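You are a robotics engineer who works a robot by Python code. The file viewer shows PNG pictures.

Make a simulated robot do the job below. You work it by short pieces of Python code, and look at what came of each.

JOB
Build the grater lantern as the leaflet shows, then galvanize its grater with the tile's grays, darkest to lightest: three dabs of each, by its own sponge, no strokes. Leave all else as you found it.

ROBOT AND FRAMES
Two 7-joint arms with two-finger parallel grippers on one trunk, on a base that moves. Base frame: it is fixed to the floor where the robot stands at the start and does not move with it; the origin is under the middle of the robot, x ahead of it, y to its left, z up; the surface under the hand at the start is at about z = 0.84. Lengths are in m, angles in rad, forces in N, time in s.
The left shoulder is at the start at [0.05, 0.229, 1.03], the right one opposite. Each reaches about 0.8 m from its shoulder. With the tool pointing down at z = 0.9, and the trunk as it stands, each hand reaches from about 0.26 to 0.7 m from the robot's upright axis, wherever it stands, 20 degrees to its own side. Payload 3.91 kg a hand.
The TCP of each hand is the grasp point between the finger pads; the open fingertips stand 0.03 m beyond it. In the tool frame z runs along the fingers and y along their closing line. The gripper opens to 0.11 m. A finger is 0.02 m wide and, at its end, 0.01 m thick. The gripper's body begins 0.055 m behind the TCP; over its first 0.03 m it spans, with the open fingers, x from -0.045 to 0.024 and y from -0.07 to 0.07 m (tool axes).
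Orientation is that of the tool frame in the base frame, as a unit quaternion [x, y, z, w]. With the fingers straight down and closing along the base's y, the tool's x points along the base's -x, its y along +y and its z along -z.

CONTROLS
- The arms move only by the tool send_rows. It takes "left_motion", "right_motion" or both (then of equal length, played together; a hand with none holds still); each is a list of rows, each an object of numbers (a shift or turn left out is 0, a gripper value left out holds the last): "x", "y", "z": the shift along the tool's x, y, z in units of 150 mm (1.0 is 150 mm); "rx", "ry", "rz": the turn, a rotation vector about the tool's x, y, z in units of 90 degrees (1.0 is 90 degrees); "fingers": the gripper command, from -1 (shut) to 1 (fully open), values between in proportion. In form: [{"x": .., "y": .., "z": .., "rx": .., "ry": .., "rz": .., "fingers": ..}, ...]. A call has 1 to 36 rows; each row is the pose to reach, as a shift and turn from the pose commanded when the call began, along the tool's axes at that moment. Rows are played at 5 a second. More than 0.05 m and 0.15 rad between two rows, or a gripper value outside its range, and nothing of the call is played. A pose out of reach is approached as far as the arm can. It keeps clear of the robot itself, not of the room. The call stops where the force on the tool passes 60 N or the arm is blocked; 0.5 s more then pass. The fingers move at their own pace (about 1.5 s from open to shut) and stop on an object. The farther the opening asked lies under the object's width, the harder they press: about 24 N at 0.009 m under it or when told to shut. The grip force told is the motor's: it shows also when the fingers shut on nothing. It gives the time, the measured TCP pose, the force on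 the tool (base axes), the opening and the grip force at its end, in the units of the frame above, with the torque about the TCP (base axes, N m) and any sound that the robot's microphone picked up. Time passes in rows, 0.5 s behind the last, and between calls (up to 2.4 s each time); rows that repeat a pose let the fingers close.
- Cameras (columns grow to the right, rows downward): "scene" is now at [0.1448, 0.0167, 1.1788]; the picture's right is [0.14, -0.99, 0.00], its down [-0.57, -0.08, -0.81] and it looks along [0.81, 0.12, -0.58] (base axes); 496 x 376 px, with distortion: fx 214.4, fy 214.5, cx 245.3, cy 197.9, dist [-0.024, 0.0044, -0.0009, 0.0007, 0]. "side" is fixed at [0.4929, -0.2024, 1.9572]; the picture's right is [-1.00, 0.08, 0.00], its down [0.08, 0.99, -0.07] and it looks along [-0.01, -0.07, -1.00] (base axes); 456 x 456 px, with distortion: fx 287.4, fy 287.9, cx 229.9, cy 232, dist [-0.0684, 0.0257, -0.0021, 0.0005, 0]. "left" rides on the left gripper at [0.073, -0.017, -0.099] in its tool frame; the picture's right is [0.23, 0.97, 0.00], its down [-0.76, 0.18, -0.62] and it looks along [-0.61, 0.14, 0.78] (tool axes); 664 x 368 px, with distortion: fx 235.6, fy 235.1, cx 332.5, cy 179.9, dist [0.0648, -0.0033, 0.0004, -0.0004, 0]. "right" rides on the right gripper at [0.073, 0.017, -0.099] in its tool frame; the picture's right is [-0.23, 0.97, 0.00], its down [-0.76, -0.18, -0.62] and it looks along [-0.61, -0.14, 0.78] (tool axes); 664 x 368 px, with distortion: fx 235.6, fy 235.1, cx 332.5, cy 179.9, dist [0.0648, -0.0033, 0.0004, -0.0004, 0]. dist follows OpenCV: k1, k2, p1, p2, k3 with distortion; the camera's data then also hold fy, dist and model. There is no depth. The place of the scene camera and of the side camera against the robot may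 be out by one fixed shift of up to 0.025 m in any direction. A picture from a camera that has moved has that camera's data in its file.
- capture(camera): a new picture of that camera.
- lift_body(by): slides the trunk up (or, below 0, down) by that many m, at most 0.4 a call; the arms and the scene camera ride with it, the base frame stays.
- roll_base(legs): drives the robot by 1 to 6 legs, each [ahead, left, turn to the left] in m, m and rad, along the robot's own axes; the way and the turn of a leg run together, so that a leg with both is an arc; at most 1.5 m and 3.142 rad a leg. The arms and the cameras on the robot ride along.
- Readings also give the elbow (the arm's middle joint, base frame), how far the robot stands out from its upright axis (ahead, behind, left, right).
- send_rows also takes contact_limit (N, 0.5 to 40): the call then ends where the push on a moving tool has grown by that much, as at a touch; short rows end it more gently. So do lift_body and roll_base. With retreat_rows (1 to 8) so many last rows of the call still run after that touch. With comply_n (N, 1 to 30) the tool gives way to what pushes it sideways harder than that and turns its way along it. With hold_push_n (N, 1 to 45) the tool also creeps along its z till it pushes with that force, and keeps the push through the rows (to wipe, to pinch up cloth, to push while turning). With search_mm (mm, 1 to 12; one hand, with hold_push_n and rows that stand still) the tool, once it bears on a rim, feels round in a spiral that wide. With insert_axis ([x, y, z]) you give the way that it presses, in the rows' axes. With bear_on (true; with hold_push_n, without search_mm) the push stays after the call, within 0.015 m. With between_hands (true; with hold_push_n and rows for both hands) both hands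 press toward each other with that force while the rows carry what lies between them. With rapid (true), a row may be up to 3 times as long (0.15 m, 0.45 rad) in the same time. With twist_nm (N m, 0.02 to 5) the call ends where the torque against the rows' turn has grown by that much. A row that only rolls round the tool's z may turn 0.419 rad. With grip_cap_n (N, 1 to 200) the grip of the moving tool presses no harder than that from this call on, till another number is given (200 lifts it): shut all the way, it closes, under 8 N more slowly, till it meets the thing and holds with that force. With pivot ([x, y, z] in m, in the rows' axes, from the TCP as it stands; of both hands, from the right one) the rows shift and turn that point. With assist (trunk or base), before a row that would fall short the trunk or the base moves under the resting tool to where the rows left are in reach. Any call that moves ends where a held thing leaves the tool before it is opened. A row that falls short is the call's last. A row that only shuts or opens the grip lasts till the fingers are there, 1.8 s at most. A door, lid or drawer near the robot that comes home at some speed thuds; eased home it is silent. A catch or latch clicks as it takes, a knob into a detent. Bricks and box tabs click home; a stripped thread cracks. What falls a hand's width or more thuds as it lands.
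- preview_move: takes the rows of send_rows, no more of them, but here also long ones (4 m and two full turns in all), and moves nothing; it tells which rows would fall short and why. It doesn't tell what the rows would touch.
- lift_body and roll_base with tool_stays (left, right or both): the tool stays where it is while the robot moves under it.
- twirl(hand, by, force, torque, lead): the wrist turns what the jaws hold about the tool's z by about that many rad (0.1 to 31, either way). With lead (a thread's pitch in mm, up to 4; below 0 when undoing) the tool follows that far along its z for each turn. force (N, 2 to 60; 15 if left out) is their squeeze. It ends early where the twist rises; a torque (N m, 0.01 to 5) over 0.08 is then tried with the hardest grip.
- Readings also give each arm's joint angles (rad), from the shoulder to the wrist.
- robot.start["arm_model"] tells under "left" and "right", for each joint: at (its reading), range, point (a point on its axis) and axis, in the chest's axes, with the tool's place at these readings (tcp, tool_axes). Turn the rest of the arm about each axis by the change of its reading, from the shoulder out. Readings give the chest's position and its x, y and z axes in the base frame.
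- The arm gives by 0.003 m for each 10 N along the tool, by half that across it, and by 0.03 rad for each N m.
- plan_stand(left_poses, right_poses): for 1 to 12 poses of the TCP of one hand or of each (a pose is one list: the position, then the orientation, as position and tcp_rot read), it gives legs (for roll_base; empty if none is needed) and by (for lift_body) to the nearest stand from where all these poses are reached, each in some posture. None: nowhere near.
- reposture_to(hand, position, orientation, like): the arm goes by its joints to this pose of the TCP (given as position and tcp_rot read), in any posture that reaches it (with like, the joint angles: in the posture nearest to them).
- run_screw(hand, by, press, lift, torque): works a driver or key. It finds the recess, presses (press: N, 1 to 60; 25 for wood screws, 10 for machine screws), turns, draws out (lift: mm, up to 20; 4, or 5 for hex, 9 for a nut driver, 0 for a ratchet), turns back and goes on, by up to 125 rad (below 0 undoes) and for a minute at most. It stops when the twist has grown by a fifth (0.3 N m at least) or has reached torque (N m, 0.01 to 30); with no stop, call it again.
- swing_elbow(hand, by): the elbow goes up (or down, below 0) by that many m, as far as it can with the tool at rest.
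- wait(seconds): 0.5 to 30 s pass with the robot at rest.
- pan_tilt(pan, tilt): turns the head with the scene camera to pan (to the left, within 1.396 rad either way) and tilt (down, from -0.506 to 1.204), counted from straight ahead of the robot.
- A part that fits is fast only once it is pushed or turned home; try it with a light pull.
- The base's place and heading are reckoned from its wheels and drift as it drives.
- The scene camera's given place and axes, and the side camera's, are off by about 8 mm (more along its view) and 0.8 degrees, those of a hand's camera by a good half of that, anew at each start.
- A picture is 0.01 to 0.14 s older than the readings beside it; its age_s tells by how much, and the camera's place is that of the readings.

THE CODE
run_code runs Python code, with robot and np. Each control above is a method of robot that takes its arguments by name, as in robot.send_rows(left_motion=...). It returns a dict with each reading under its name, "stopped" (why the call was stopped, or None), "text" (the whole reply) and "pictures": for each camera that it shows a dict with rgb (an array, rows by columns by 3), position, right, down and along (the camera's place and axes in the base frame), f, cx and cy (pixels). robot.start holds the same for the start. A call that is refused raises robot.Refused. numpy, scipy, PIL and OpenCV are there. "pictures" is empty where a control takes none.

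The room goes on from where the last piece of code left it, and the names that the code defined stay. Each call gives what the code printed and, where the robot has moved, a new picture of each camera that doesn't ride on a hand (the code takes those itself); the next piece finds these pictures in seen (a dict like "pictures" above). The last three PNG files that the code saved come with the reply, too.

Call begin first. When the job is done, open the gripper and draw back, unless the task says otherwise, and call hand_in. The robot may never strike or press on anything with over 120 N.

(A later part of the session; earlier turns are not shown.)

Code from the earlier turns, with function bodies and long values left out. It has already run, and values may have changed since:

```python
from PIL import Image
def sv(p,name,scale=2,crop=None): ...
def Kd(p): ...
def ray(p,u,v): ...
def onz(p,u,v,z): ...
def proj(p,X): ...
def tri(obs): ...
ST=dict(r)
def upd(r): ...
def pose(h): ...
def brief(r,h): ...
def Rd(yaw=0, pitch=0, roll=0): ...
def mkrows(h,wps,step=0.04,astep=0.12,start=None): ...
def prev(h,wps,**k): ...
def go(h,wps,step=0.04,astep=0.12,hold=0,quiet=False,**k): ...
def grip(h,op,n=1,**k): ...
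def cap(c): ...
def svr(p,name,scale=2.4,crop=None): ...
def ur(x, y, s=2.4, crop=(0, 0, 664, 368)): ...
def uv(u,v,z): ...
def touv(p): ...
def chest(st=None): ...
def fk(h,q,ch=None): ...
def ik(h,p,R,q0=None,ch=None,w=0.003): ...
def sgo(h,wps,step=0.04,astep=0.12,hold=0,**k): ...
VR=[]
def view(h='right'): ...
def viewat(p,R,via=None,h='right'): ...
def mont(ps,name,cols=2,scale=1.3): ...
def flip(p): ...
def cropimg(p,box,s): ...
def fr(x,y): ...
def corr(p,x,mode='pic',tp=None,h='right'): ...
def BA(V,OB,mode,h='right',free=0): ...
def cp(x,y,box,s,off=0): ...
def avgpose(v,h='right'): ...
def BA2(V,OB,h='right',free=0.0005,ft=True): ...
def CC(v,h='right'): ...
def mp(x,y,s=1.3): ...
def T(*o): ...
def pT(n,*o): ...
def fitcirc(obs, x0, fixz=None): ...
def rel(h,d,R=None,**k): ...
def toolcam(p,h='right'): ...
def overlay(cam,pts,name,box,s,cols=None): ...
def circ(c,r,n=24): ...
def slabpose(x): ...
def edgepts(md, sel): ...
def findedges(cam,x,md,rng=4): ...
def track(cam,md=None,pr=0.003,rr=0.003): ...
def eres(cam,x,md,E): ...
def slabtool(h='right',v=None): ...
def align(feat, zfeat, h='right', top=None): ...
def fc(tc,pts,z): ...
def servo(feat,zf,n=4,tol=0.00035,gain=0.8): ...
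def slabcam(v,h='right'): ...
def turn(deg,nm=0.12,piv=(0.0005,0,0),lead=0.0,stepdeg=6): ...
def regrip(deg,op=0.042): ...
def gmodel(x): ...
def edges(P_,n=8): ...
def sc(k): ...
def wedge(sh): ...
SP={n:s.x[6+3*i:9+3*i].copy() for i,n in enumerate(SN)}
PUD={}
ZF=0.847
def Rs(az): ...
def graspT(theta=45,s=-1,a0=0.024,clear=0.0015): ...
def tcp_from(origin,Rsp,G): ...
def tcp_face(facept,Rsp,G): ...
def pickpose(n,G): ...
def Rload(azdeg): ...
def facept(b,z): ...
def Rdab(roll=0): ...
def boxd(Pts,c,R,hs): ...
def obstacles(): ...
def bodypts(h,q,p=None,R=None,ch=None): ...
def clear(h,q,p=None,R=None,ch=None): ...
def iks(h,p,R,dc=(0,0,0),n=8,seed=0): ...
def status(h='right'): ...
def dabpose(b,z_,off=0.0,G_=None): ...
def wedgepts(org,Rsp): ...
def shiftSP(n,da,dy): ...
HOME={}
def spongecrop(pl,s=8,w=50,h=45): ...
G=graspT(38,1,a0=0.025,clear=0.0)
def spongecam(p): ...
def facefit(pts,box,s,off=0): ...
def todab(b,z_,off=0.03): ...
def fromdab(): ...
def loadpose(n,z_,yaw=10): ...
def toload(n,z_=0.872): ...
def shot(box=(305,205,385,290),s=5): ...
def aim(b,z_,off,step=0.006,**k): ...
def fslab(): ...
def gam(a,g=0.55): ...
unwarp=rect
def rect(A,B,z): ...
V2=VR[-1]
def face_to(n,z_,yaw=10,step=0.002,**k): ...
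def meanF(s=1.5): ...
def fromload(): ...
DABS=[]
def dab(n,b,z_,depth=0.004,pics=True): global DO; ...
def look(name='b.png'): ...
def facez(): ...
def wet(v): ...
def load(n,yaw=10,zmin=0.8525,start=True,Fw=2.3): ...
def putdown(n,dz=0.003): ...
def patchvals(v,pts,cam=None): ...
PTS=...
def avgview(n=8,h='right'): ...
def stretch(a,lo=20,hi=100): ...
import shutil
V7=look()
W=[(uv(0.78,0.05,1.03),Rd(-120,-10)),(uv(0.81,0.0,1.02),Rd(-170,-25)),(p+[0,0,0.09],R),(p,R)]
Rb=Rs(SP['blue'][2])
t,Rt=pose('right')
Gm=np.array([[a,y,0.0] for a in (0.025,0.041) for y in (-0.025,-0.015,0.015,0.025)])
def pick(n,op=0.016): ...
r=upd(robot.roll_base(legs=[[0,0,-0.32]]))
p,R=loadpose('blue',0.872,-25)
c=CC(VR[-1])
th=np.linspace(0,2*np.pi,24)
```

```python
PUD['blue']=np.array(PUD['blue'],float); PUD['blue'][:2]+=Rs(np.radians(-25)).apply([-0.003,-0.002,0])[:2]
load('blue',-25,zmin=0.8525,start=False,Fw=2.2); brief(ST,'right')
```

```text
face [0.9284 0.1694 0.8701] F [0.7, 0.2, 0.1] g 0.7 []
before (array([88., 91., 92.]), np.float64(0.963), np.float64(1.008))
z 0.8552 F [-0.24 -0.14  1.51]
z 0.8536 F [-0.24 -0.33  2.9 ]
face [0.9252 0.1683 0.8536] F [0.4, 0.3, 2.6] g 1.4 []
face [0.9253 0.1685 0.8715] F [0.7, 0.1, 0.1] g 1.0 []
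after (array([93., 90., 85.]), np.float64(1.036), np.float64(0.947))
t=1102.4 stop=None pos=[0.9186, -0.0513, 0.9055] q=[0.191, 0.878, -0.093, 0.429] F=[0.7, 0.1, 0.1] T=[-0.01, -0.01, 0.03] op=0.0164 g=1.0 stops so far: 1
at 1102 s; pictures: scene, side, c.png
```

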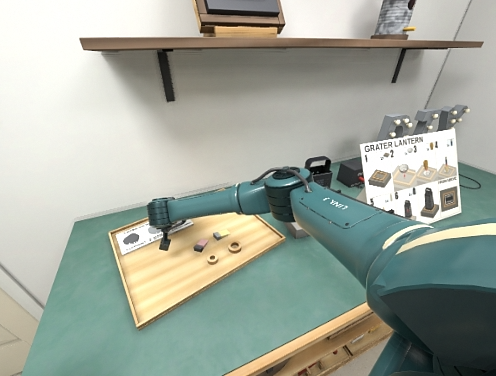

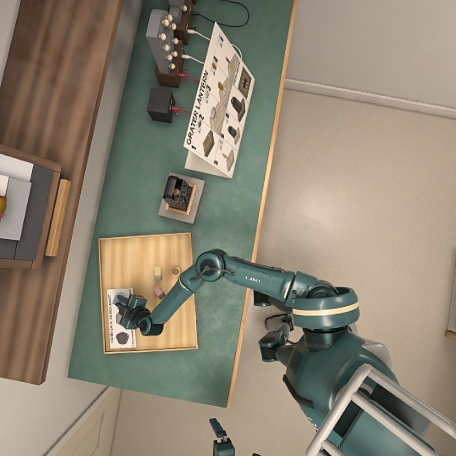

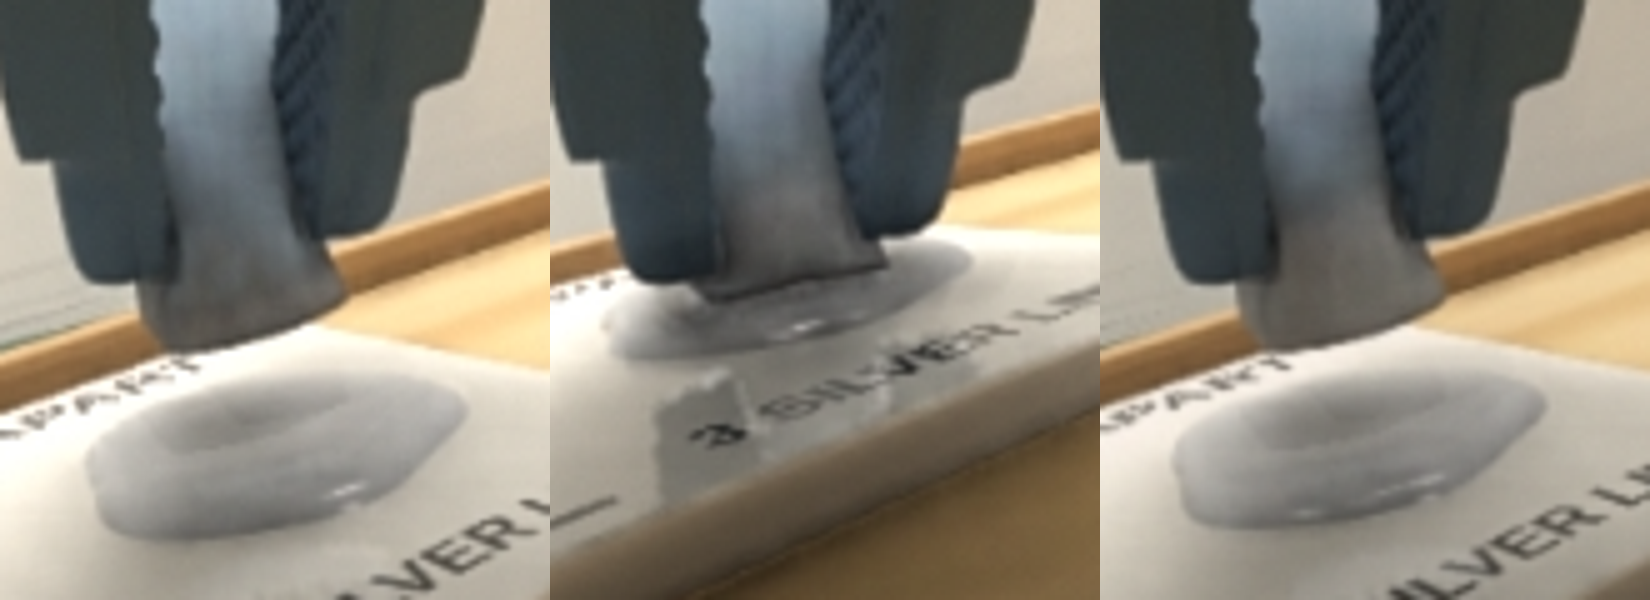

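```python
fromload(); todab(-0.0245,0.9645)
for z_ in (0.9645,0.936):
    for off in (0.04,0.03,-0.005):
        p,R=dabpose(-0.0245,z_,off); q,e=ik('right',p,R,ST['right_joint angles']); print(z_,off,clear('right',q,p,R))
pp=view(); svr(pp,'a.png',2); print(wet(VR[-1]))
```

```text
t=1111.8 stop=None pos=[0.5816, -0.4151, 0.9903] q=[0.937, -0.163, 0.303, 0.053] F=[0.7, 0.2, -0.2] T=[0.02, -0.03, 0.0] op=0.0164 g=1.4 right joints allow a turn about the tool's z of: [2.618, -3.491] stops so far: 1
  q [1.396, 1.997, -1.632, 1.95, -1.871, 0.761, 0.485] elbow [ 0.2654 -0.2993  1.2135] clear [(0.044, 'body', 'leaflet'), (0.051, 'cam', 'lantern'), (0.066, 'cam', 'leaflet')]
0.9645 0.04 [(0.05, 'body', 'leaflet'), (0.057, 'cam', 'lantern'), (0.071, 'cam', 'leaflet')]
0.9645 0.03 [(0.043, 'body', 'leaflet'), (0.049, 'cam', 'lantern'), (0.065, 'cam', 'leaflet')]
0.9645 -0.005 [(0.026, 'body', 'leaflet'), (0.027, 'cam', 'lantern'), (0.036, 'body', 'lantern')]
0.936 0.04 [(0.042, 'body', 'leaflet'), (0.045, 'cam', 'lantern'), (0.065, 'cam', 'leaflet')]
0.936 0.03 [(0.035, 'body', 'leaflet'), (0.035, 'cam', 'lantern'), (0.06, 'cam', 'leaflet')]
0.936 -0.005 [(0.004, 'cam', 'lantern'), (0.026, 'body', 'leaflet'), (0.037, 'body', 'lantern')]
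(array([237., 235., 234.]), np.float64(1.01), np.float64(0.997))
at 1112 s; pictures: scene, side, a.png
```

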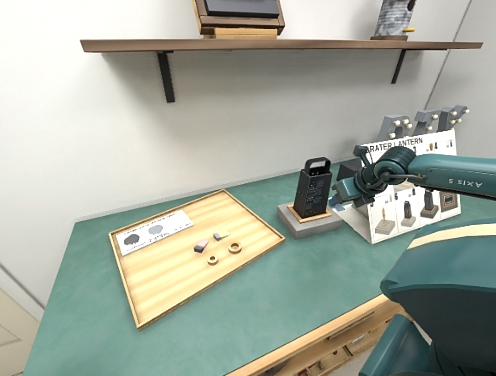

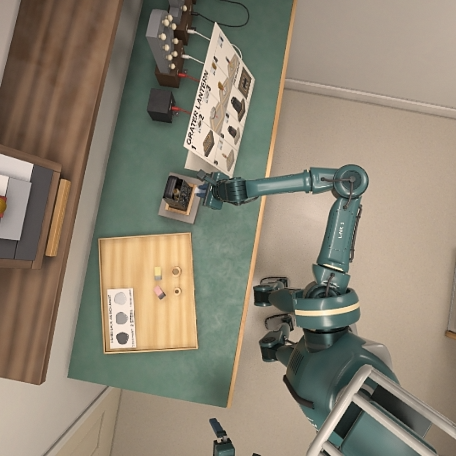

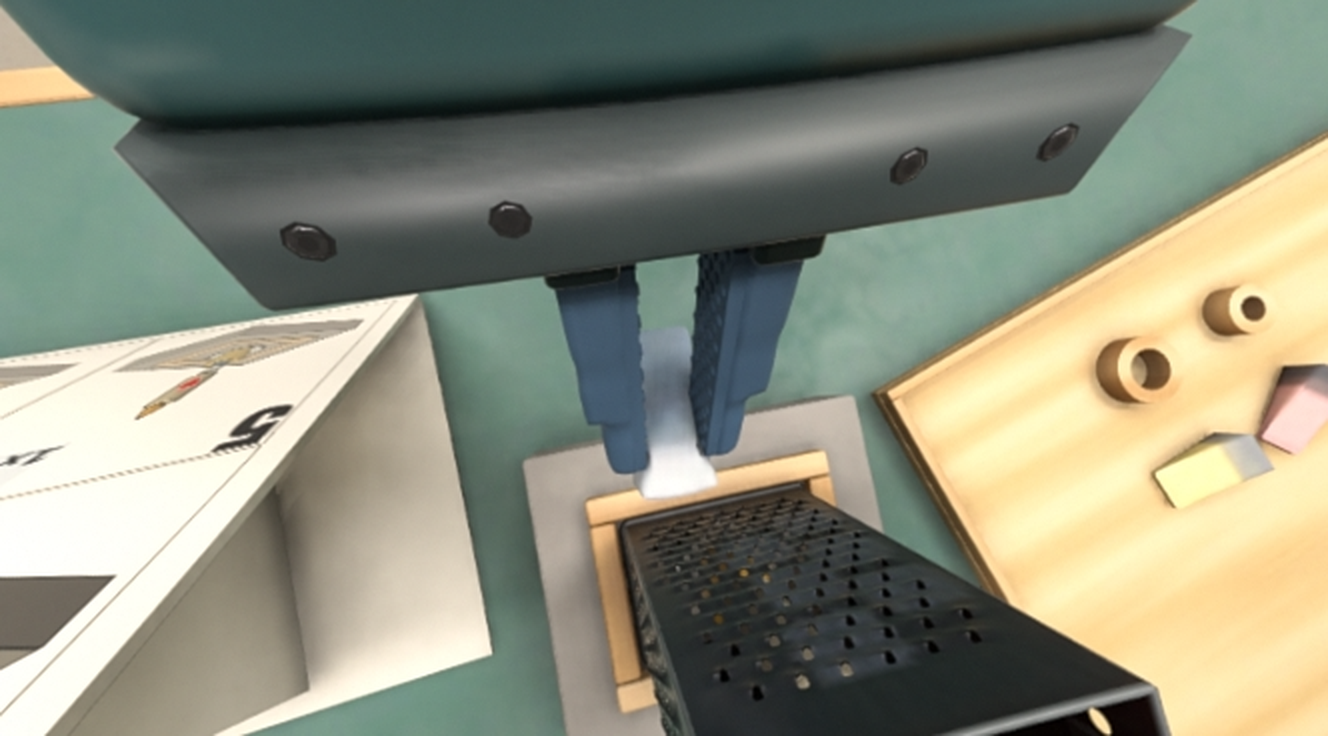

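```python
dab('blue',-0.0245,0.9645,depth=0.005); print(wet(VR[-4]),wet(VR[-1]))
shutil.copy('a.png','c.png')
V8=look(); patchvals(V8,PTS)
Image.fromarray(np.hstack([stretch(unwarp(V7,cam=CC(V7))),stretch(unwarp(V8,cam=CC(V8)))])).save('b.png')
```

```text
track [-0.0009 -0.     -0.0002  0.0005  0.0001 -0.0001] 130 0.15
track [0.0001 0.0007 0.     0.0003 0.     0.0003] 103 0.18
b -0.0232 z 0.9643 gap 0.0099
stop None F [-1.65 -0.06  0.13] ax -1.5390071563732113
track [-0.0002  0.0002  0.0003  0.0006 -0.0001  0.0001] 101 0.28
b -0.0246 z 0.9639 gap -0.0049
(array([221., 218., 218.]), np.float64(1.011), np.float64(0.998)) (array([224., 223., 223.]), np.float64(1.007), np.float64(1.001))
  q [1.246, 1.862, -1.482, 2.164, -1.977, 0.705, -2.59] elbow [ 0.3068 -0.2999  1.2127] clear [(0.051, 'body', 'lantern'), (0.102, 'wrist', 'lantern'), (0.14, 'body', 'slab')]
(0.027, 0.991) [50. 52. 55.]
(0.027, 0.964) [49. 53. 55.]
(0.027, 0.934) [46. 50. 52.]
(0.003, 0.978) [49. 52. 54.]
(0.003, 0.949) [47. 51. 53.]
(0.003, 1.006) [49. 51. 54.]
(-0.022, 0.991) [37. 36. 35.]
(-0.022, 0.964) [51. 53. 55.]
(-0.022, 0.934) [35. 36. 34.]
at 1129 s; pictures: scene, side, c.png, a.png, b.png
```

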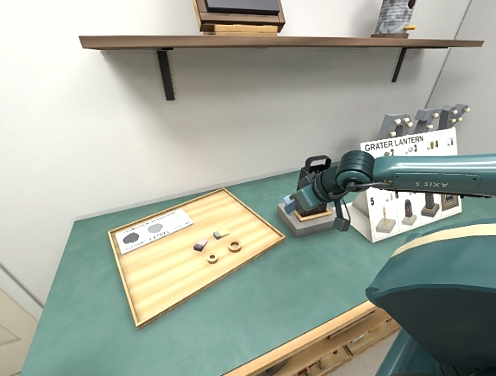

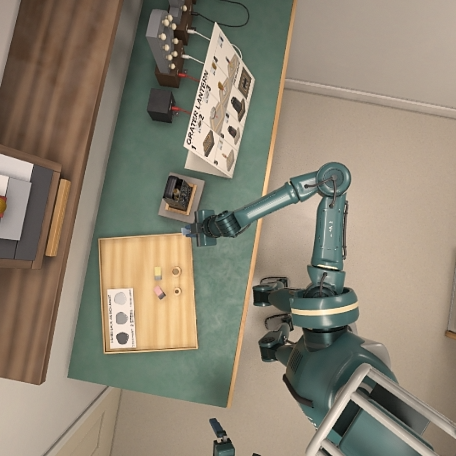

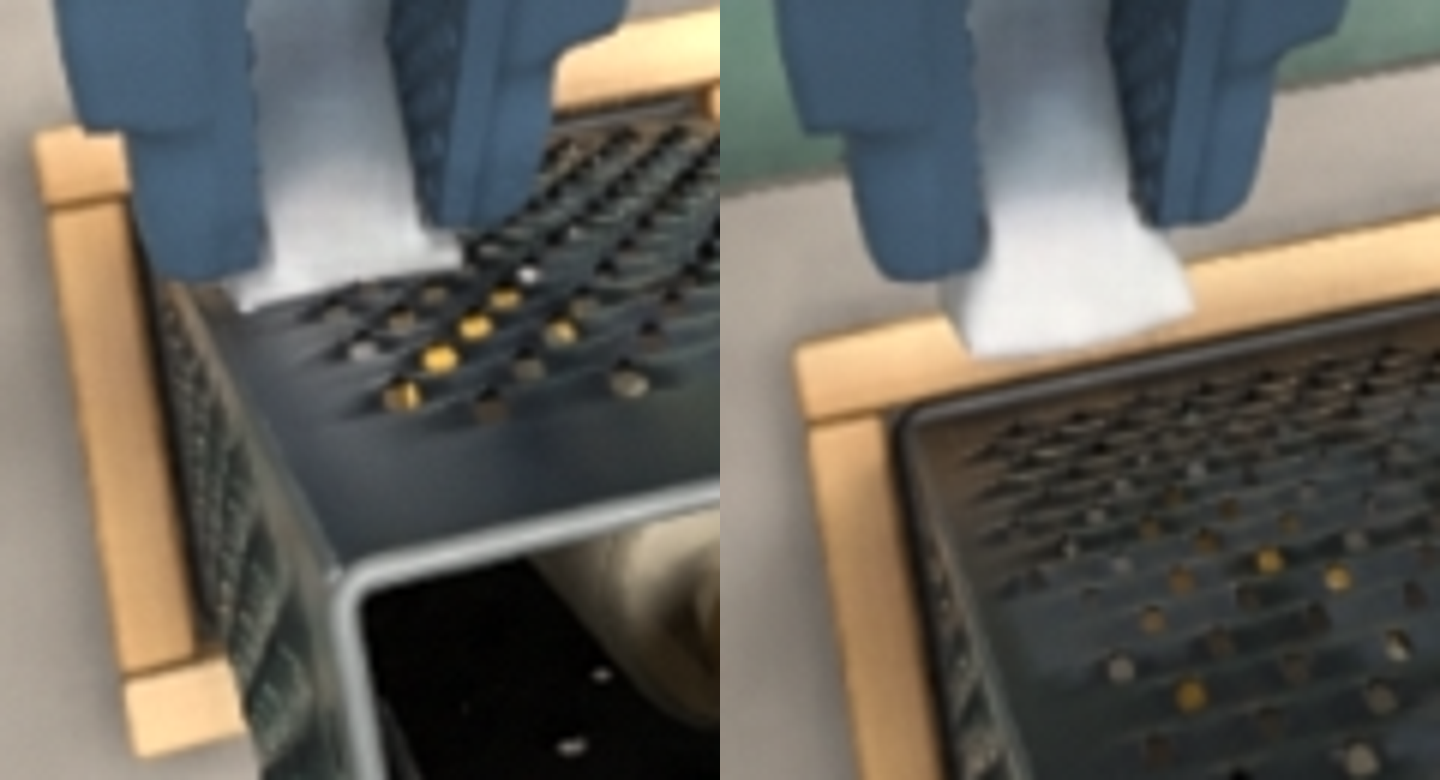

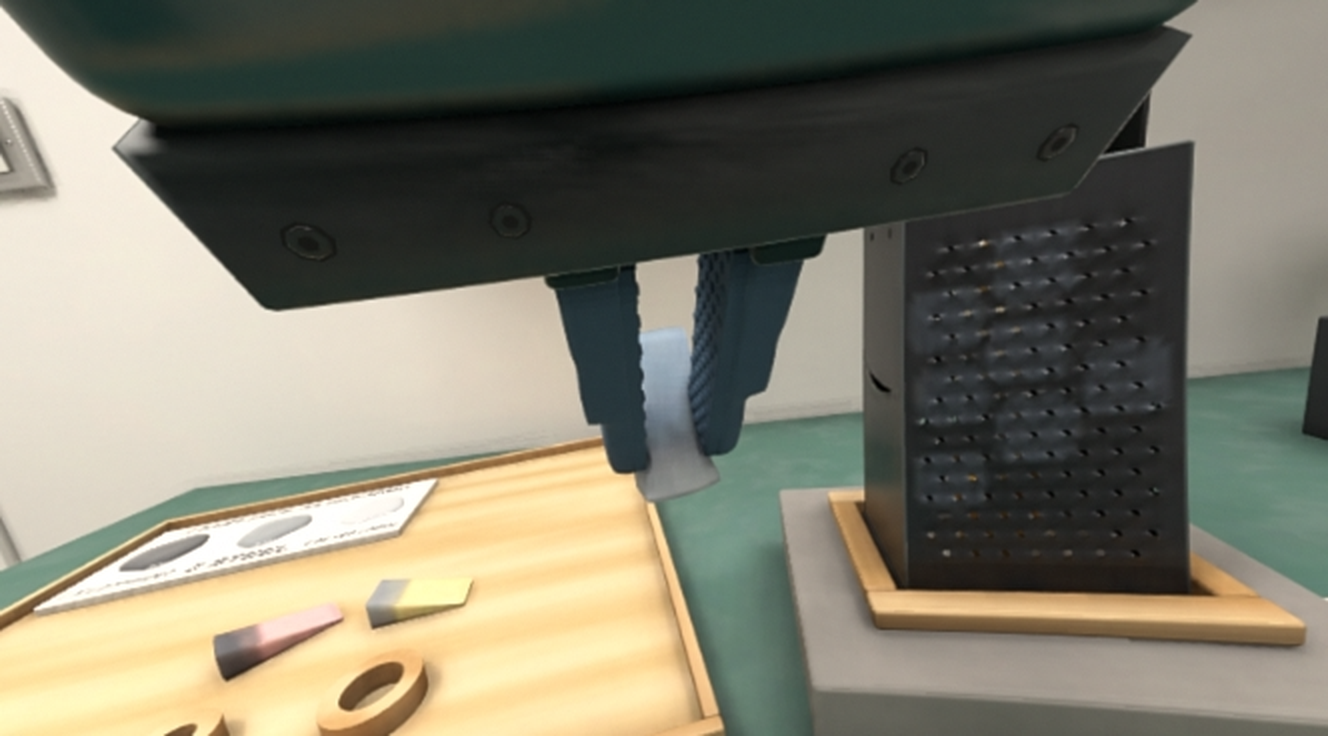

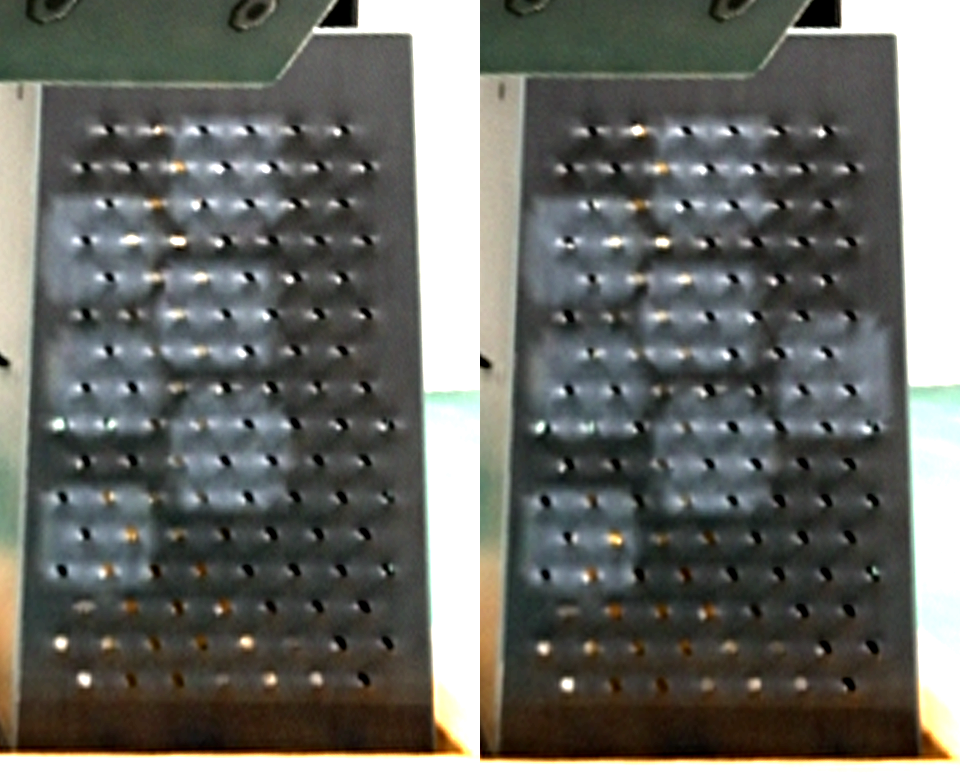

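```python
sgo('right',[(uv(0.68,-0.03,1.02),Rd(-10,28))],step=0.025,quiet=True)
load('blue',-25,zmin=0.8523,Fw=2.4)
```

```text
q [1.274, 0.473, -1.614, 1.157, -2.698, 1.107, -1.585] elbow [ 0.5826 -0.032   1.1108] clear [(0.028, 'cam', 'table'), (0.066, 'body', 'table'), (0.088, 'wrist', 'table')]
face [0.9251 0.1668 0.8742] F [-0.3, 0.6, -0.7] g 1.4 []
before (array([107., 104.,  99.]), np.float64(1.034), np.float64(0.951))
z 0.8547 F [-0.01 -0.11  1.79]
z 0.854 F [-0.07 -0.16  1.91]
z 0.8536 F [-0.43  0.07  2.53]
face [0.925  0.171  0.8536] F [0.9, 0.5, 1.8] g 1.1 []
face [0.926  0.1707 0.8702] F [0.3, -0.7, 0.0] g 1.3 []
after (array([99., 96., 92.]), np.float64(1.032), np.float64(0.952))
at 1148 s; pictures: scene, side, c.png
```

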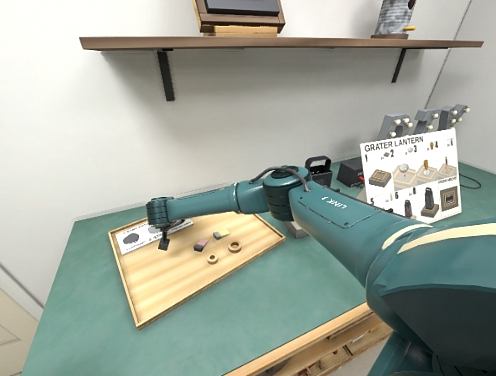

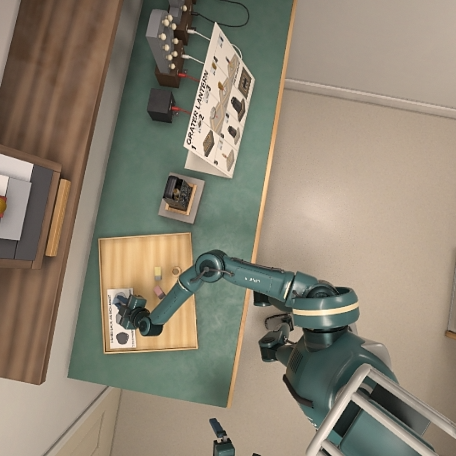

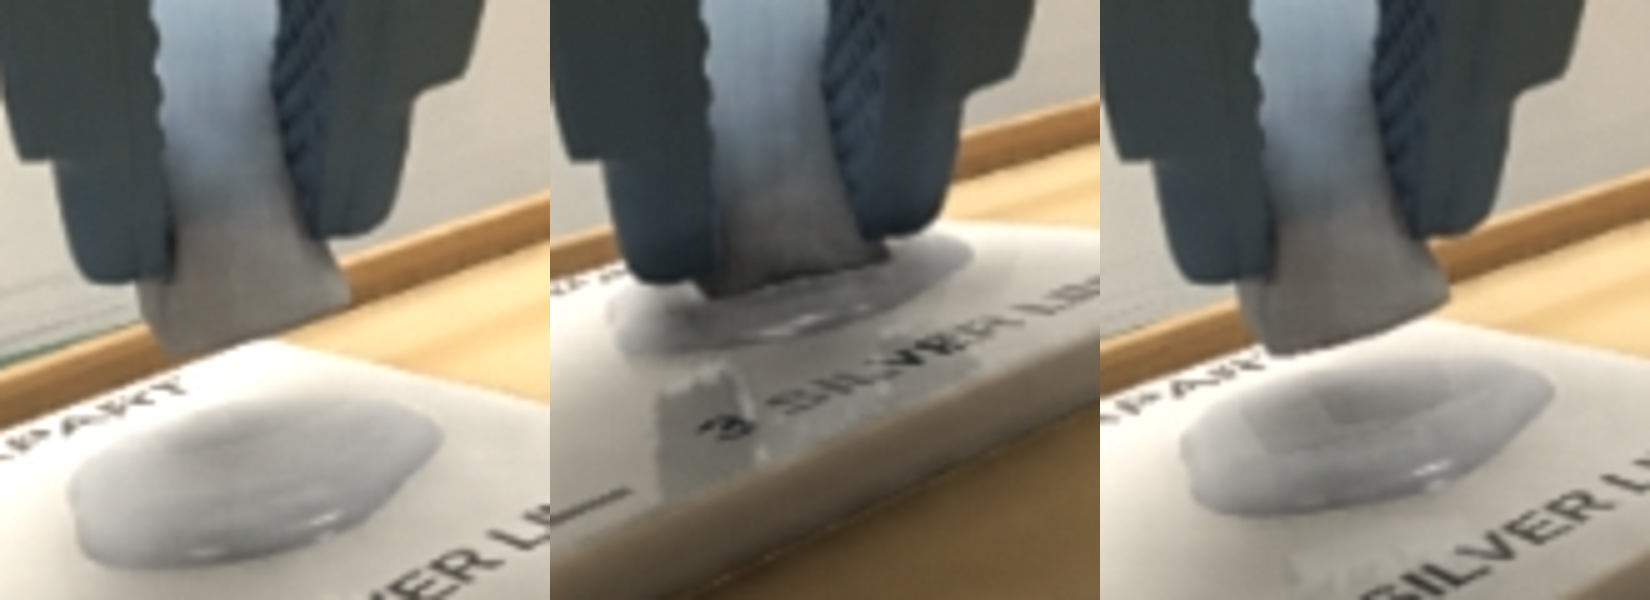

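```python
fromload(); todab(-0.0243,0.9925); dab('blue',-0.0243,0.9928,depth=0.005); print(wet(VR[-4]),wet(VR[-3]),wet(VR[-1]))
```

```text
t=1157.5 stop=None pos=[0.5826, -0.4154, 1.016] q=[0.939, -0.16, 0.301, 0.053] F=[0.3, -0.8, 0.9] T=[-0.02, 0.0, 0.02] op=0.0164 g=1.2 right joints allow a turn about the tool's z of: [2.618, -3.491] stops so far: 1
  q [1.419, 2.007, -1.56, 1.955, -1.812, 0.852, 0.435] elbow [ 0.2615 -0.2985  1.2119] clear [(0.051, 'body', 'leaflet'), (0.069, 'cam', 'lantern'), (0.071, 'body', 'lantern')]
track [-0.0005  0.0003  0.0009  0.0007  0.0002 -0.0006] 105 0.18
track [ 0.0003 -0.0005 -0.0003  0.0004 -0.0001 -0.0004] 103 0.37
b -0.0236 z 0.9922 gap 0.0091
stop None F [-1.85  0.78  0.26] ax -2.0135736010192686
track [ 0.0005  0.0015  0.0005  0.0005  0.0001 -0.0001] 91 0.15
b -0.0253 z 0.9922 gap -0.0039
(array([252., 252., 253.]), np.float64(1.001), np.float64(1.003)) (array([214., 212., 213.]), np.float64(1.007), np.float64(1.003)) (array([216., 215., 215.]), np.float64(1.005), np.float64(1.002))
at 1166 s; pictures: scene, side, a.png, b.png
```

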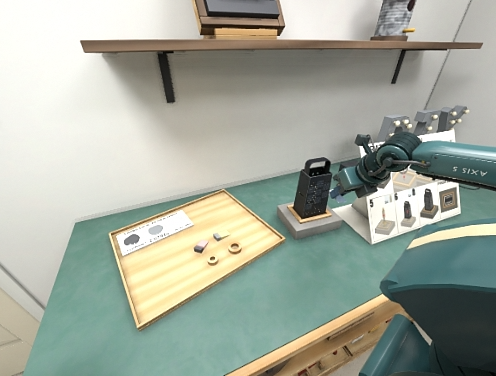

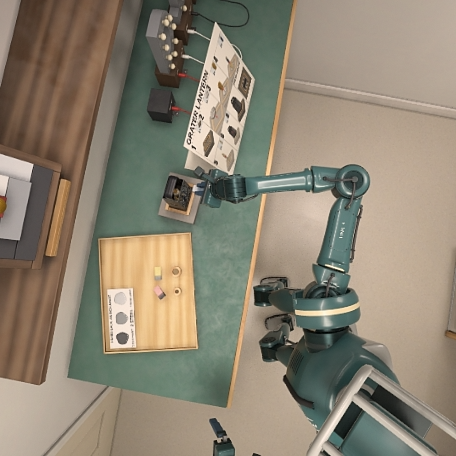

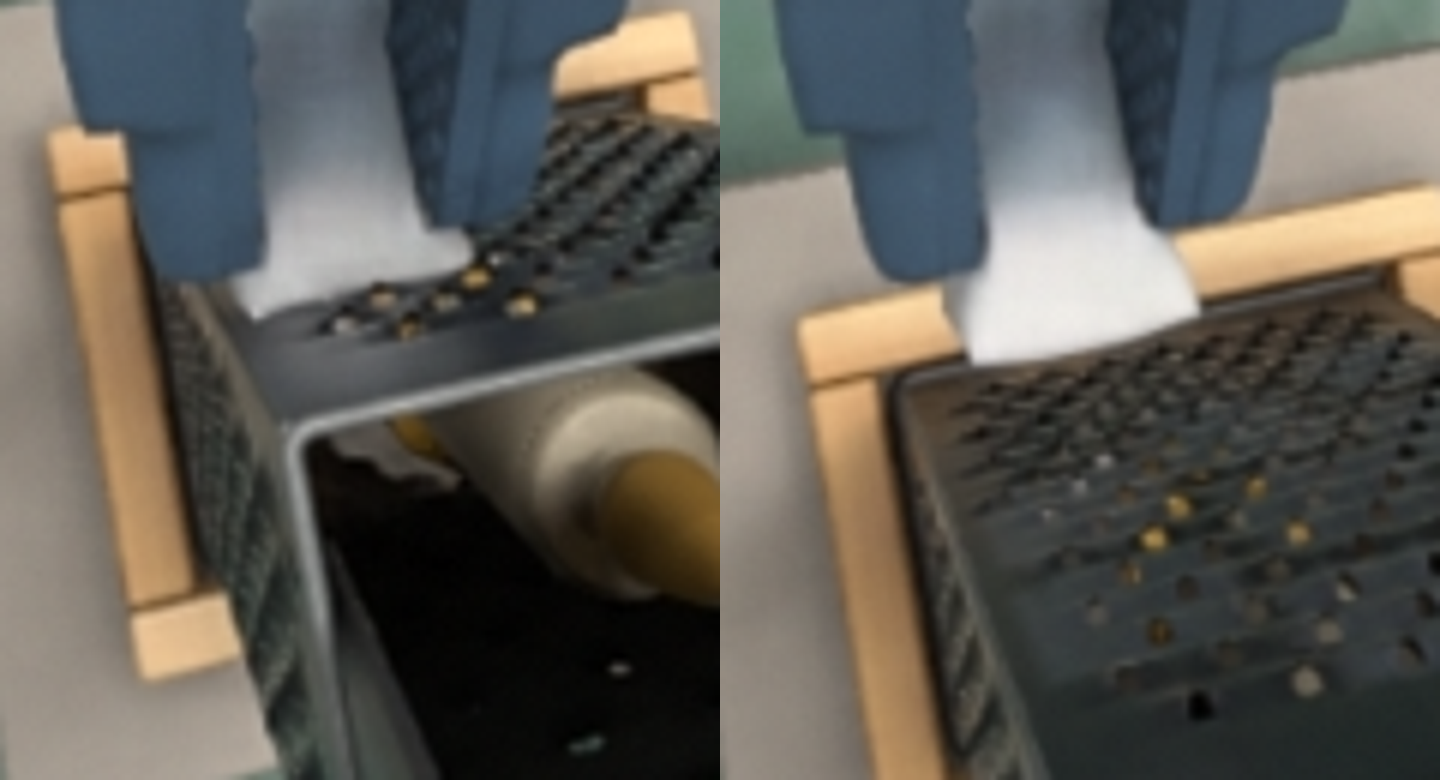

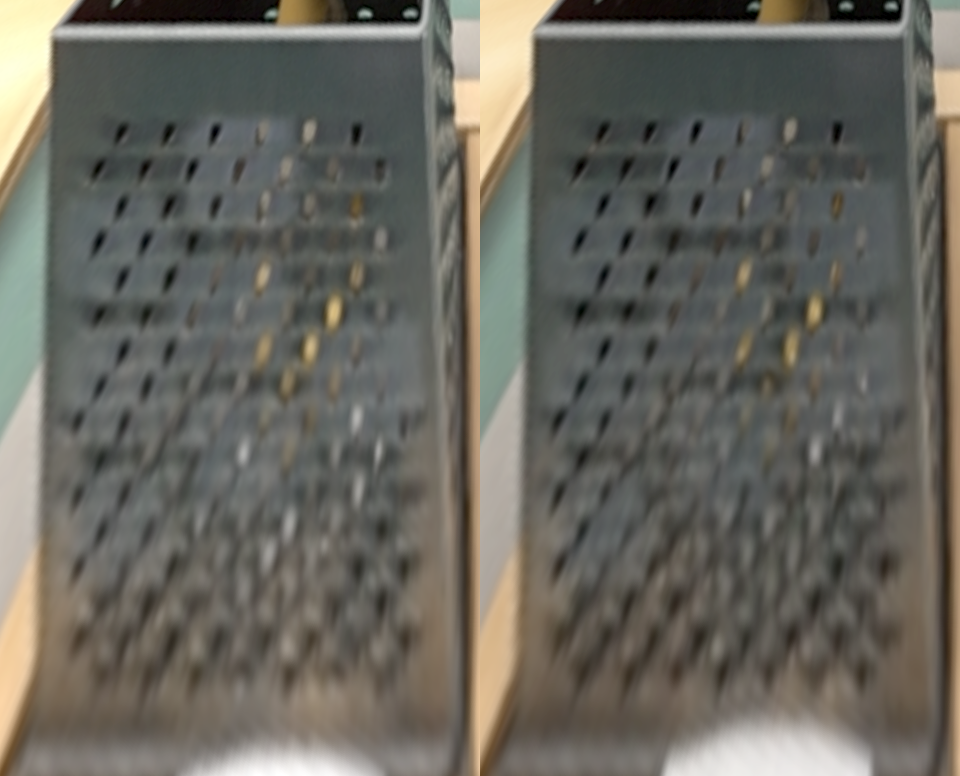

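```python
fromdab(); load('blue',-25,zmin=0.8523,Fw=2.5)
```

```text
q [1.262, 0.454, -1.625, 1.124, -2.709, 1.086, -1.569] elbow [ 0.5845 -0.0246  1.1133] clear [(0.025, 'cam', 'table'), (0.063, 'body', 'table'), (0.086, 'wrist', 'table')]
face [0.927  0.1689 0.8713] F [0.5, -0.5, -0.1] g 0.9 []
before (array([96., 93., 89.]), np.float64(1.035), np.float64(0.957))
z 0.8547 F [0.13 0.68 1.36]
z 0.8536 F [-0.15  0.47  1.87]
z 0.8528 F [-0.07  0.35  1.94]
z 0.8523 F [-0.5   0.29  2.12]
face [0.9254 0.1683 0.8523] F [0.0, -0.3, 2.9] g 1.6 []
face [0.9246 0.1684 0.8697] F [0.5, 0.5, 0.0] g 0.9 []
after (array([104., 100.,  95.]), np.float64(1.037), np.float64(0.951))
at 1189 s; pictures: scene, side, c.png
```

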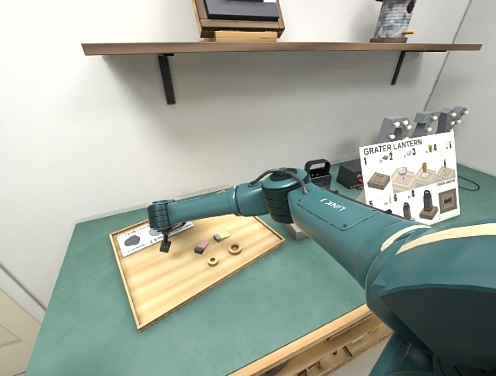

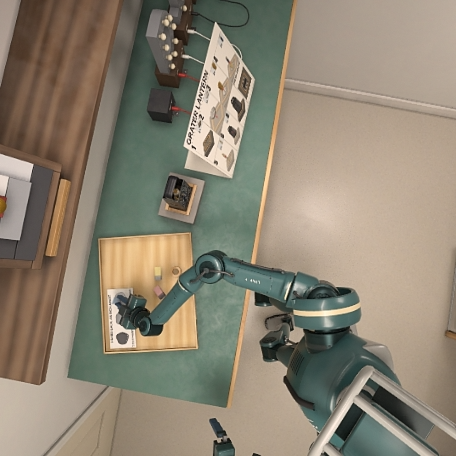

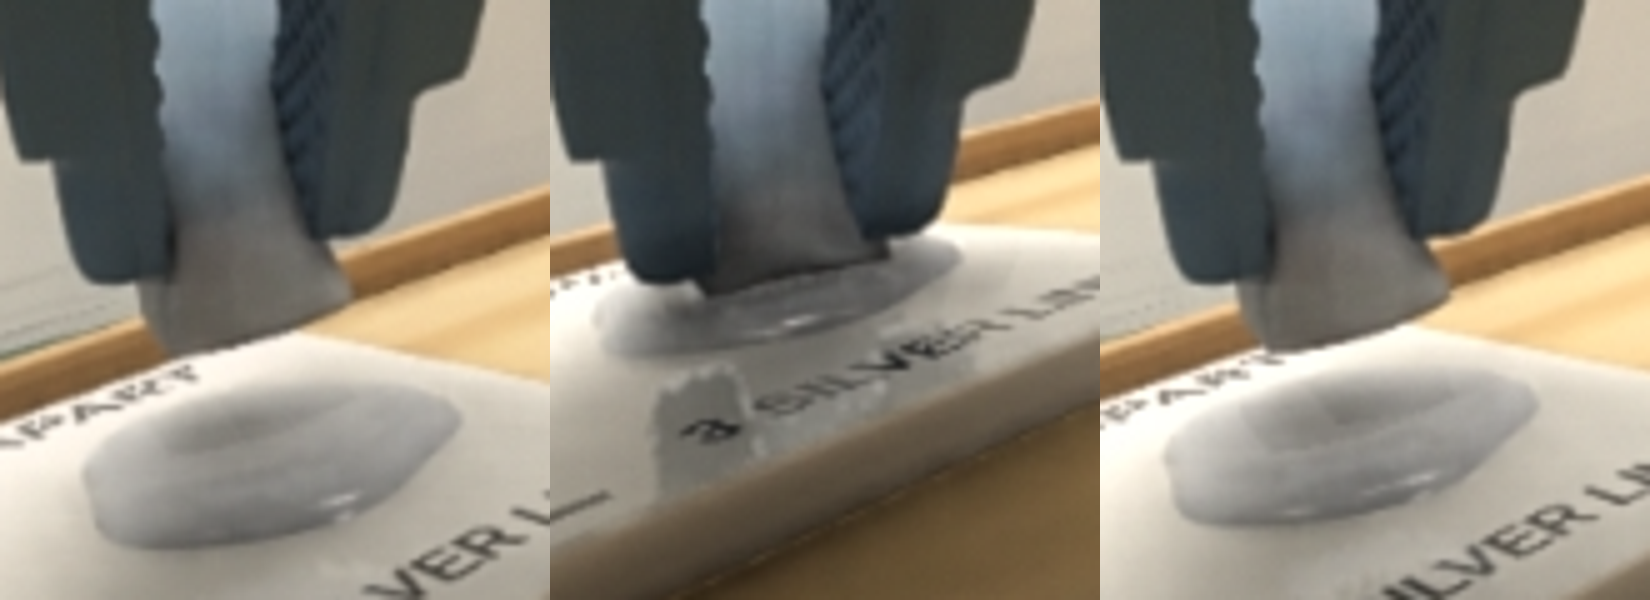

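```python
fromload(); todab(-0.0245,0.9358); dab('blue',-0.0245,0.9358,depth=0.005); print(wet(VR[-4]),wet(VR[-3]),wet(VR[-1]))
shutil.copy('a.png','c.png')
V9=look(); patchvals(V9,PTS)
Image.fromarray(np.hstack([stretch(unwarp(V2,cam=CC(V2))),stretch(unwarp(V9,cam=CC(V9)))])).save('b.png')
P=np.array([[d[1][0],d[1][1]] for d in DABS]); print([d[0] for d in DABS]); D=np.linalg.norm(P[:,None]-P[None],axis=2); print(np.round(D*1000,1))
```

```text
t=1198.4 stop=None pos=[0.5806, -0.4157, 0.9615] q=[0.938, -0.162, 0.302, 0.053] F=[-0.1, -0.3, -0.9] T=[-0.01, -0.02, 0.0] op=0.0164 g=1.2 right joints allow a turn about the tool's z of: [2.618, -4.887] stops so far: 1
  q [1.302, 1.967, -1.663, 1.925, -1.923, 0.648, 0.548] elbow [ 0.2757 -0.3011  1.2205] clear [(0.035, 'body', 'leaflet'), (0.036, 'cam', 'lantern'), (0.059, 'cam', 'leaflet')]
track [ 0.      0.0007 -0.0001  0.0001 -0.0001  0.0007] 132 0.31
track [-0.0006  0.0006 -0.0006  0.001   0.0001 -0.0002] 107 0.16
b -0.0238 z 0.9363 gap 0.0101
stop None F [-1.45  0.54  0.02] ax -1.5465588890735924
track [ 0.0003  0.0008 -0.0003  0.0004  0.     -0.0006] 102 0.19
b -0.0250 z 0.9358 gap -0.0047
(array([230., 228., 228.]), np.float64(1.007), np.float64(0.998)) (array([211., 209., 210.]), np.float64(1.008), np.float64(1.003)) (array([225., 224., 225.]), np.float64(1.005), np.float64(1.005))
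  q [1.232, 1.862, -1.504, 2.157, -2.002, 0.661, -2.58] elbow [ 0.3105 -0.2979  1.2224] clear [(0.05, 'body', 'lantern'), (0.101, 'wrist', 'lantern'), (0.138, 'body', 'slab')]
(0.027, 0.991) [51. 54. 57.]
(0.027, 0.964) [49. 53. 56.]
(0.027, 0.934) [46. 50. 52.]
(0.003, 0.978) [49. 52. 54.]
(0.003, 0.949) [47. 52. 54.]
(0.003, 1.006) [51. 53. 56.]
(-0.022, 0.991) [51. 54. 56.]
(-0.022, 0.964) [51. 54. 56.]
(-0.022, 0.934) [49. 52. 53.]
['pink', 'pink', 'pink', 'yellow', 'yellow', 'yellow', 'blue', 'blue', 'blue']
[[ 0.  27.4 28.9 27.9 29.1 49.3 48.6 56.9 56.5]
 [27.4  0.  56.3 27.5 49.1 29.3 56.  49.6 74.2]
 [28.9 56.3  0.  49.6 29.2 75.9 56.8 75.8 49.3]
 [27.9 27.5 49.6  0.  29.  28.4 28.5 29.  49.3]
 [29.1 49.1 29.2 29.   0.  57.4 27.7 49.3 27.4]
 [49.3 29.3 75.9 28.4 57.4  0.  48.9 28.5 74.8]
 [48.6 56.  56.8 28.5 27.7 48.9  0.  28.3 28.1]
 [56.9 49.6 75.8 29.  49.3 28.5 28.3  0.  56.4]
 [56.5 74.2 49.3 49.3 27.4 74.8 28.1 56.4  0. ]]
at 1215 s; pictures: scene, side, c.png, a.png, b.png
```

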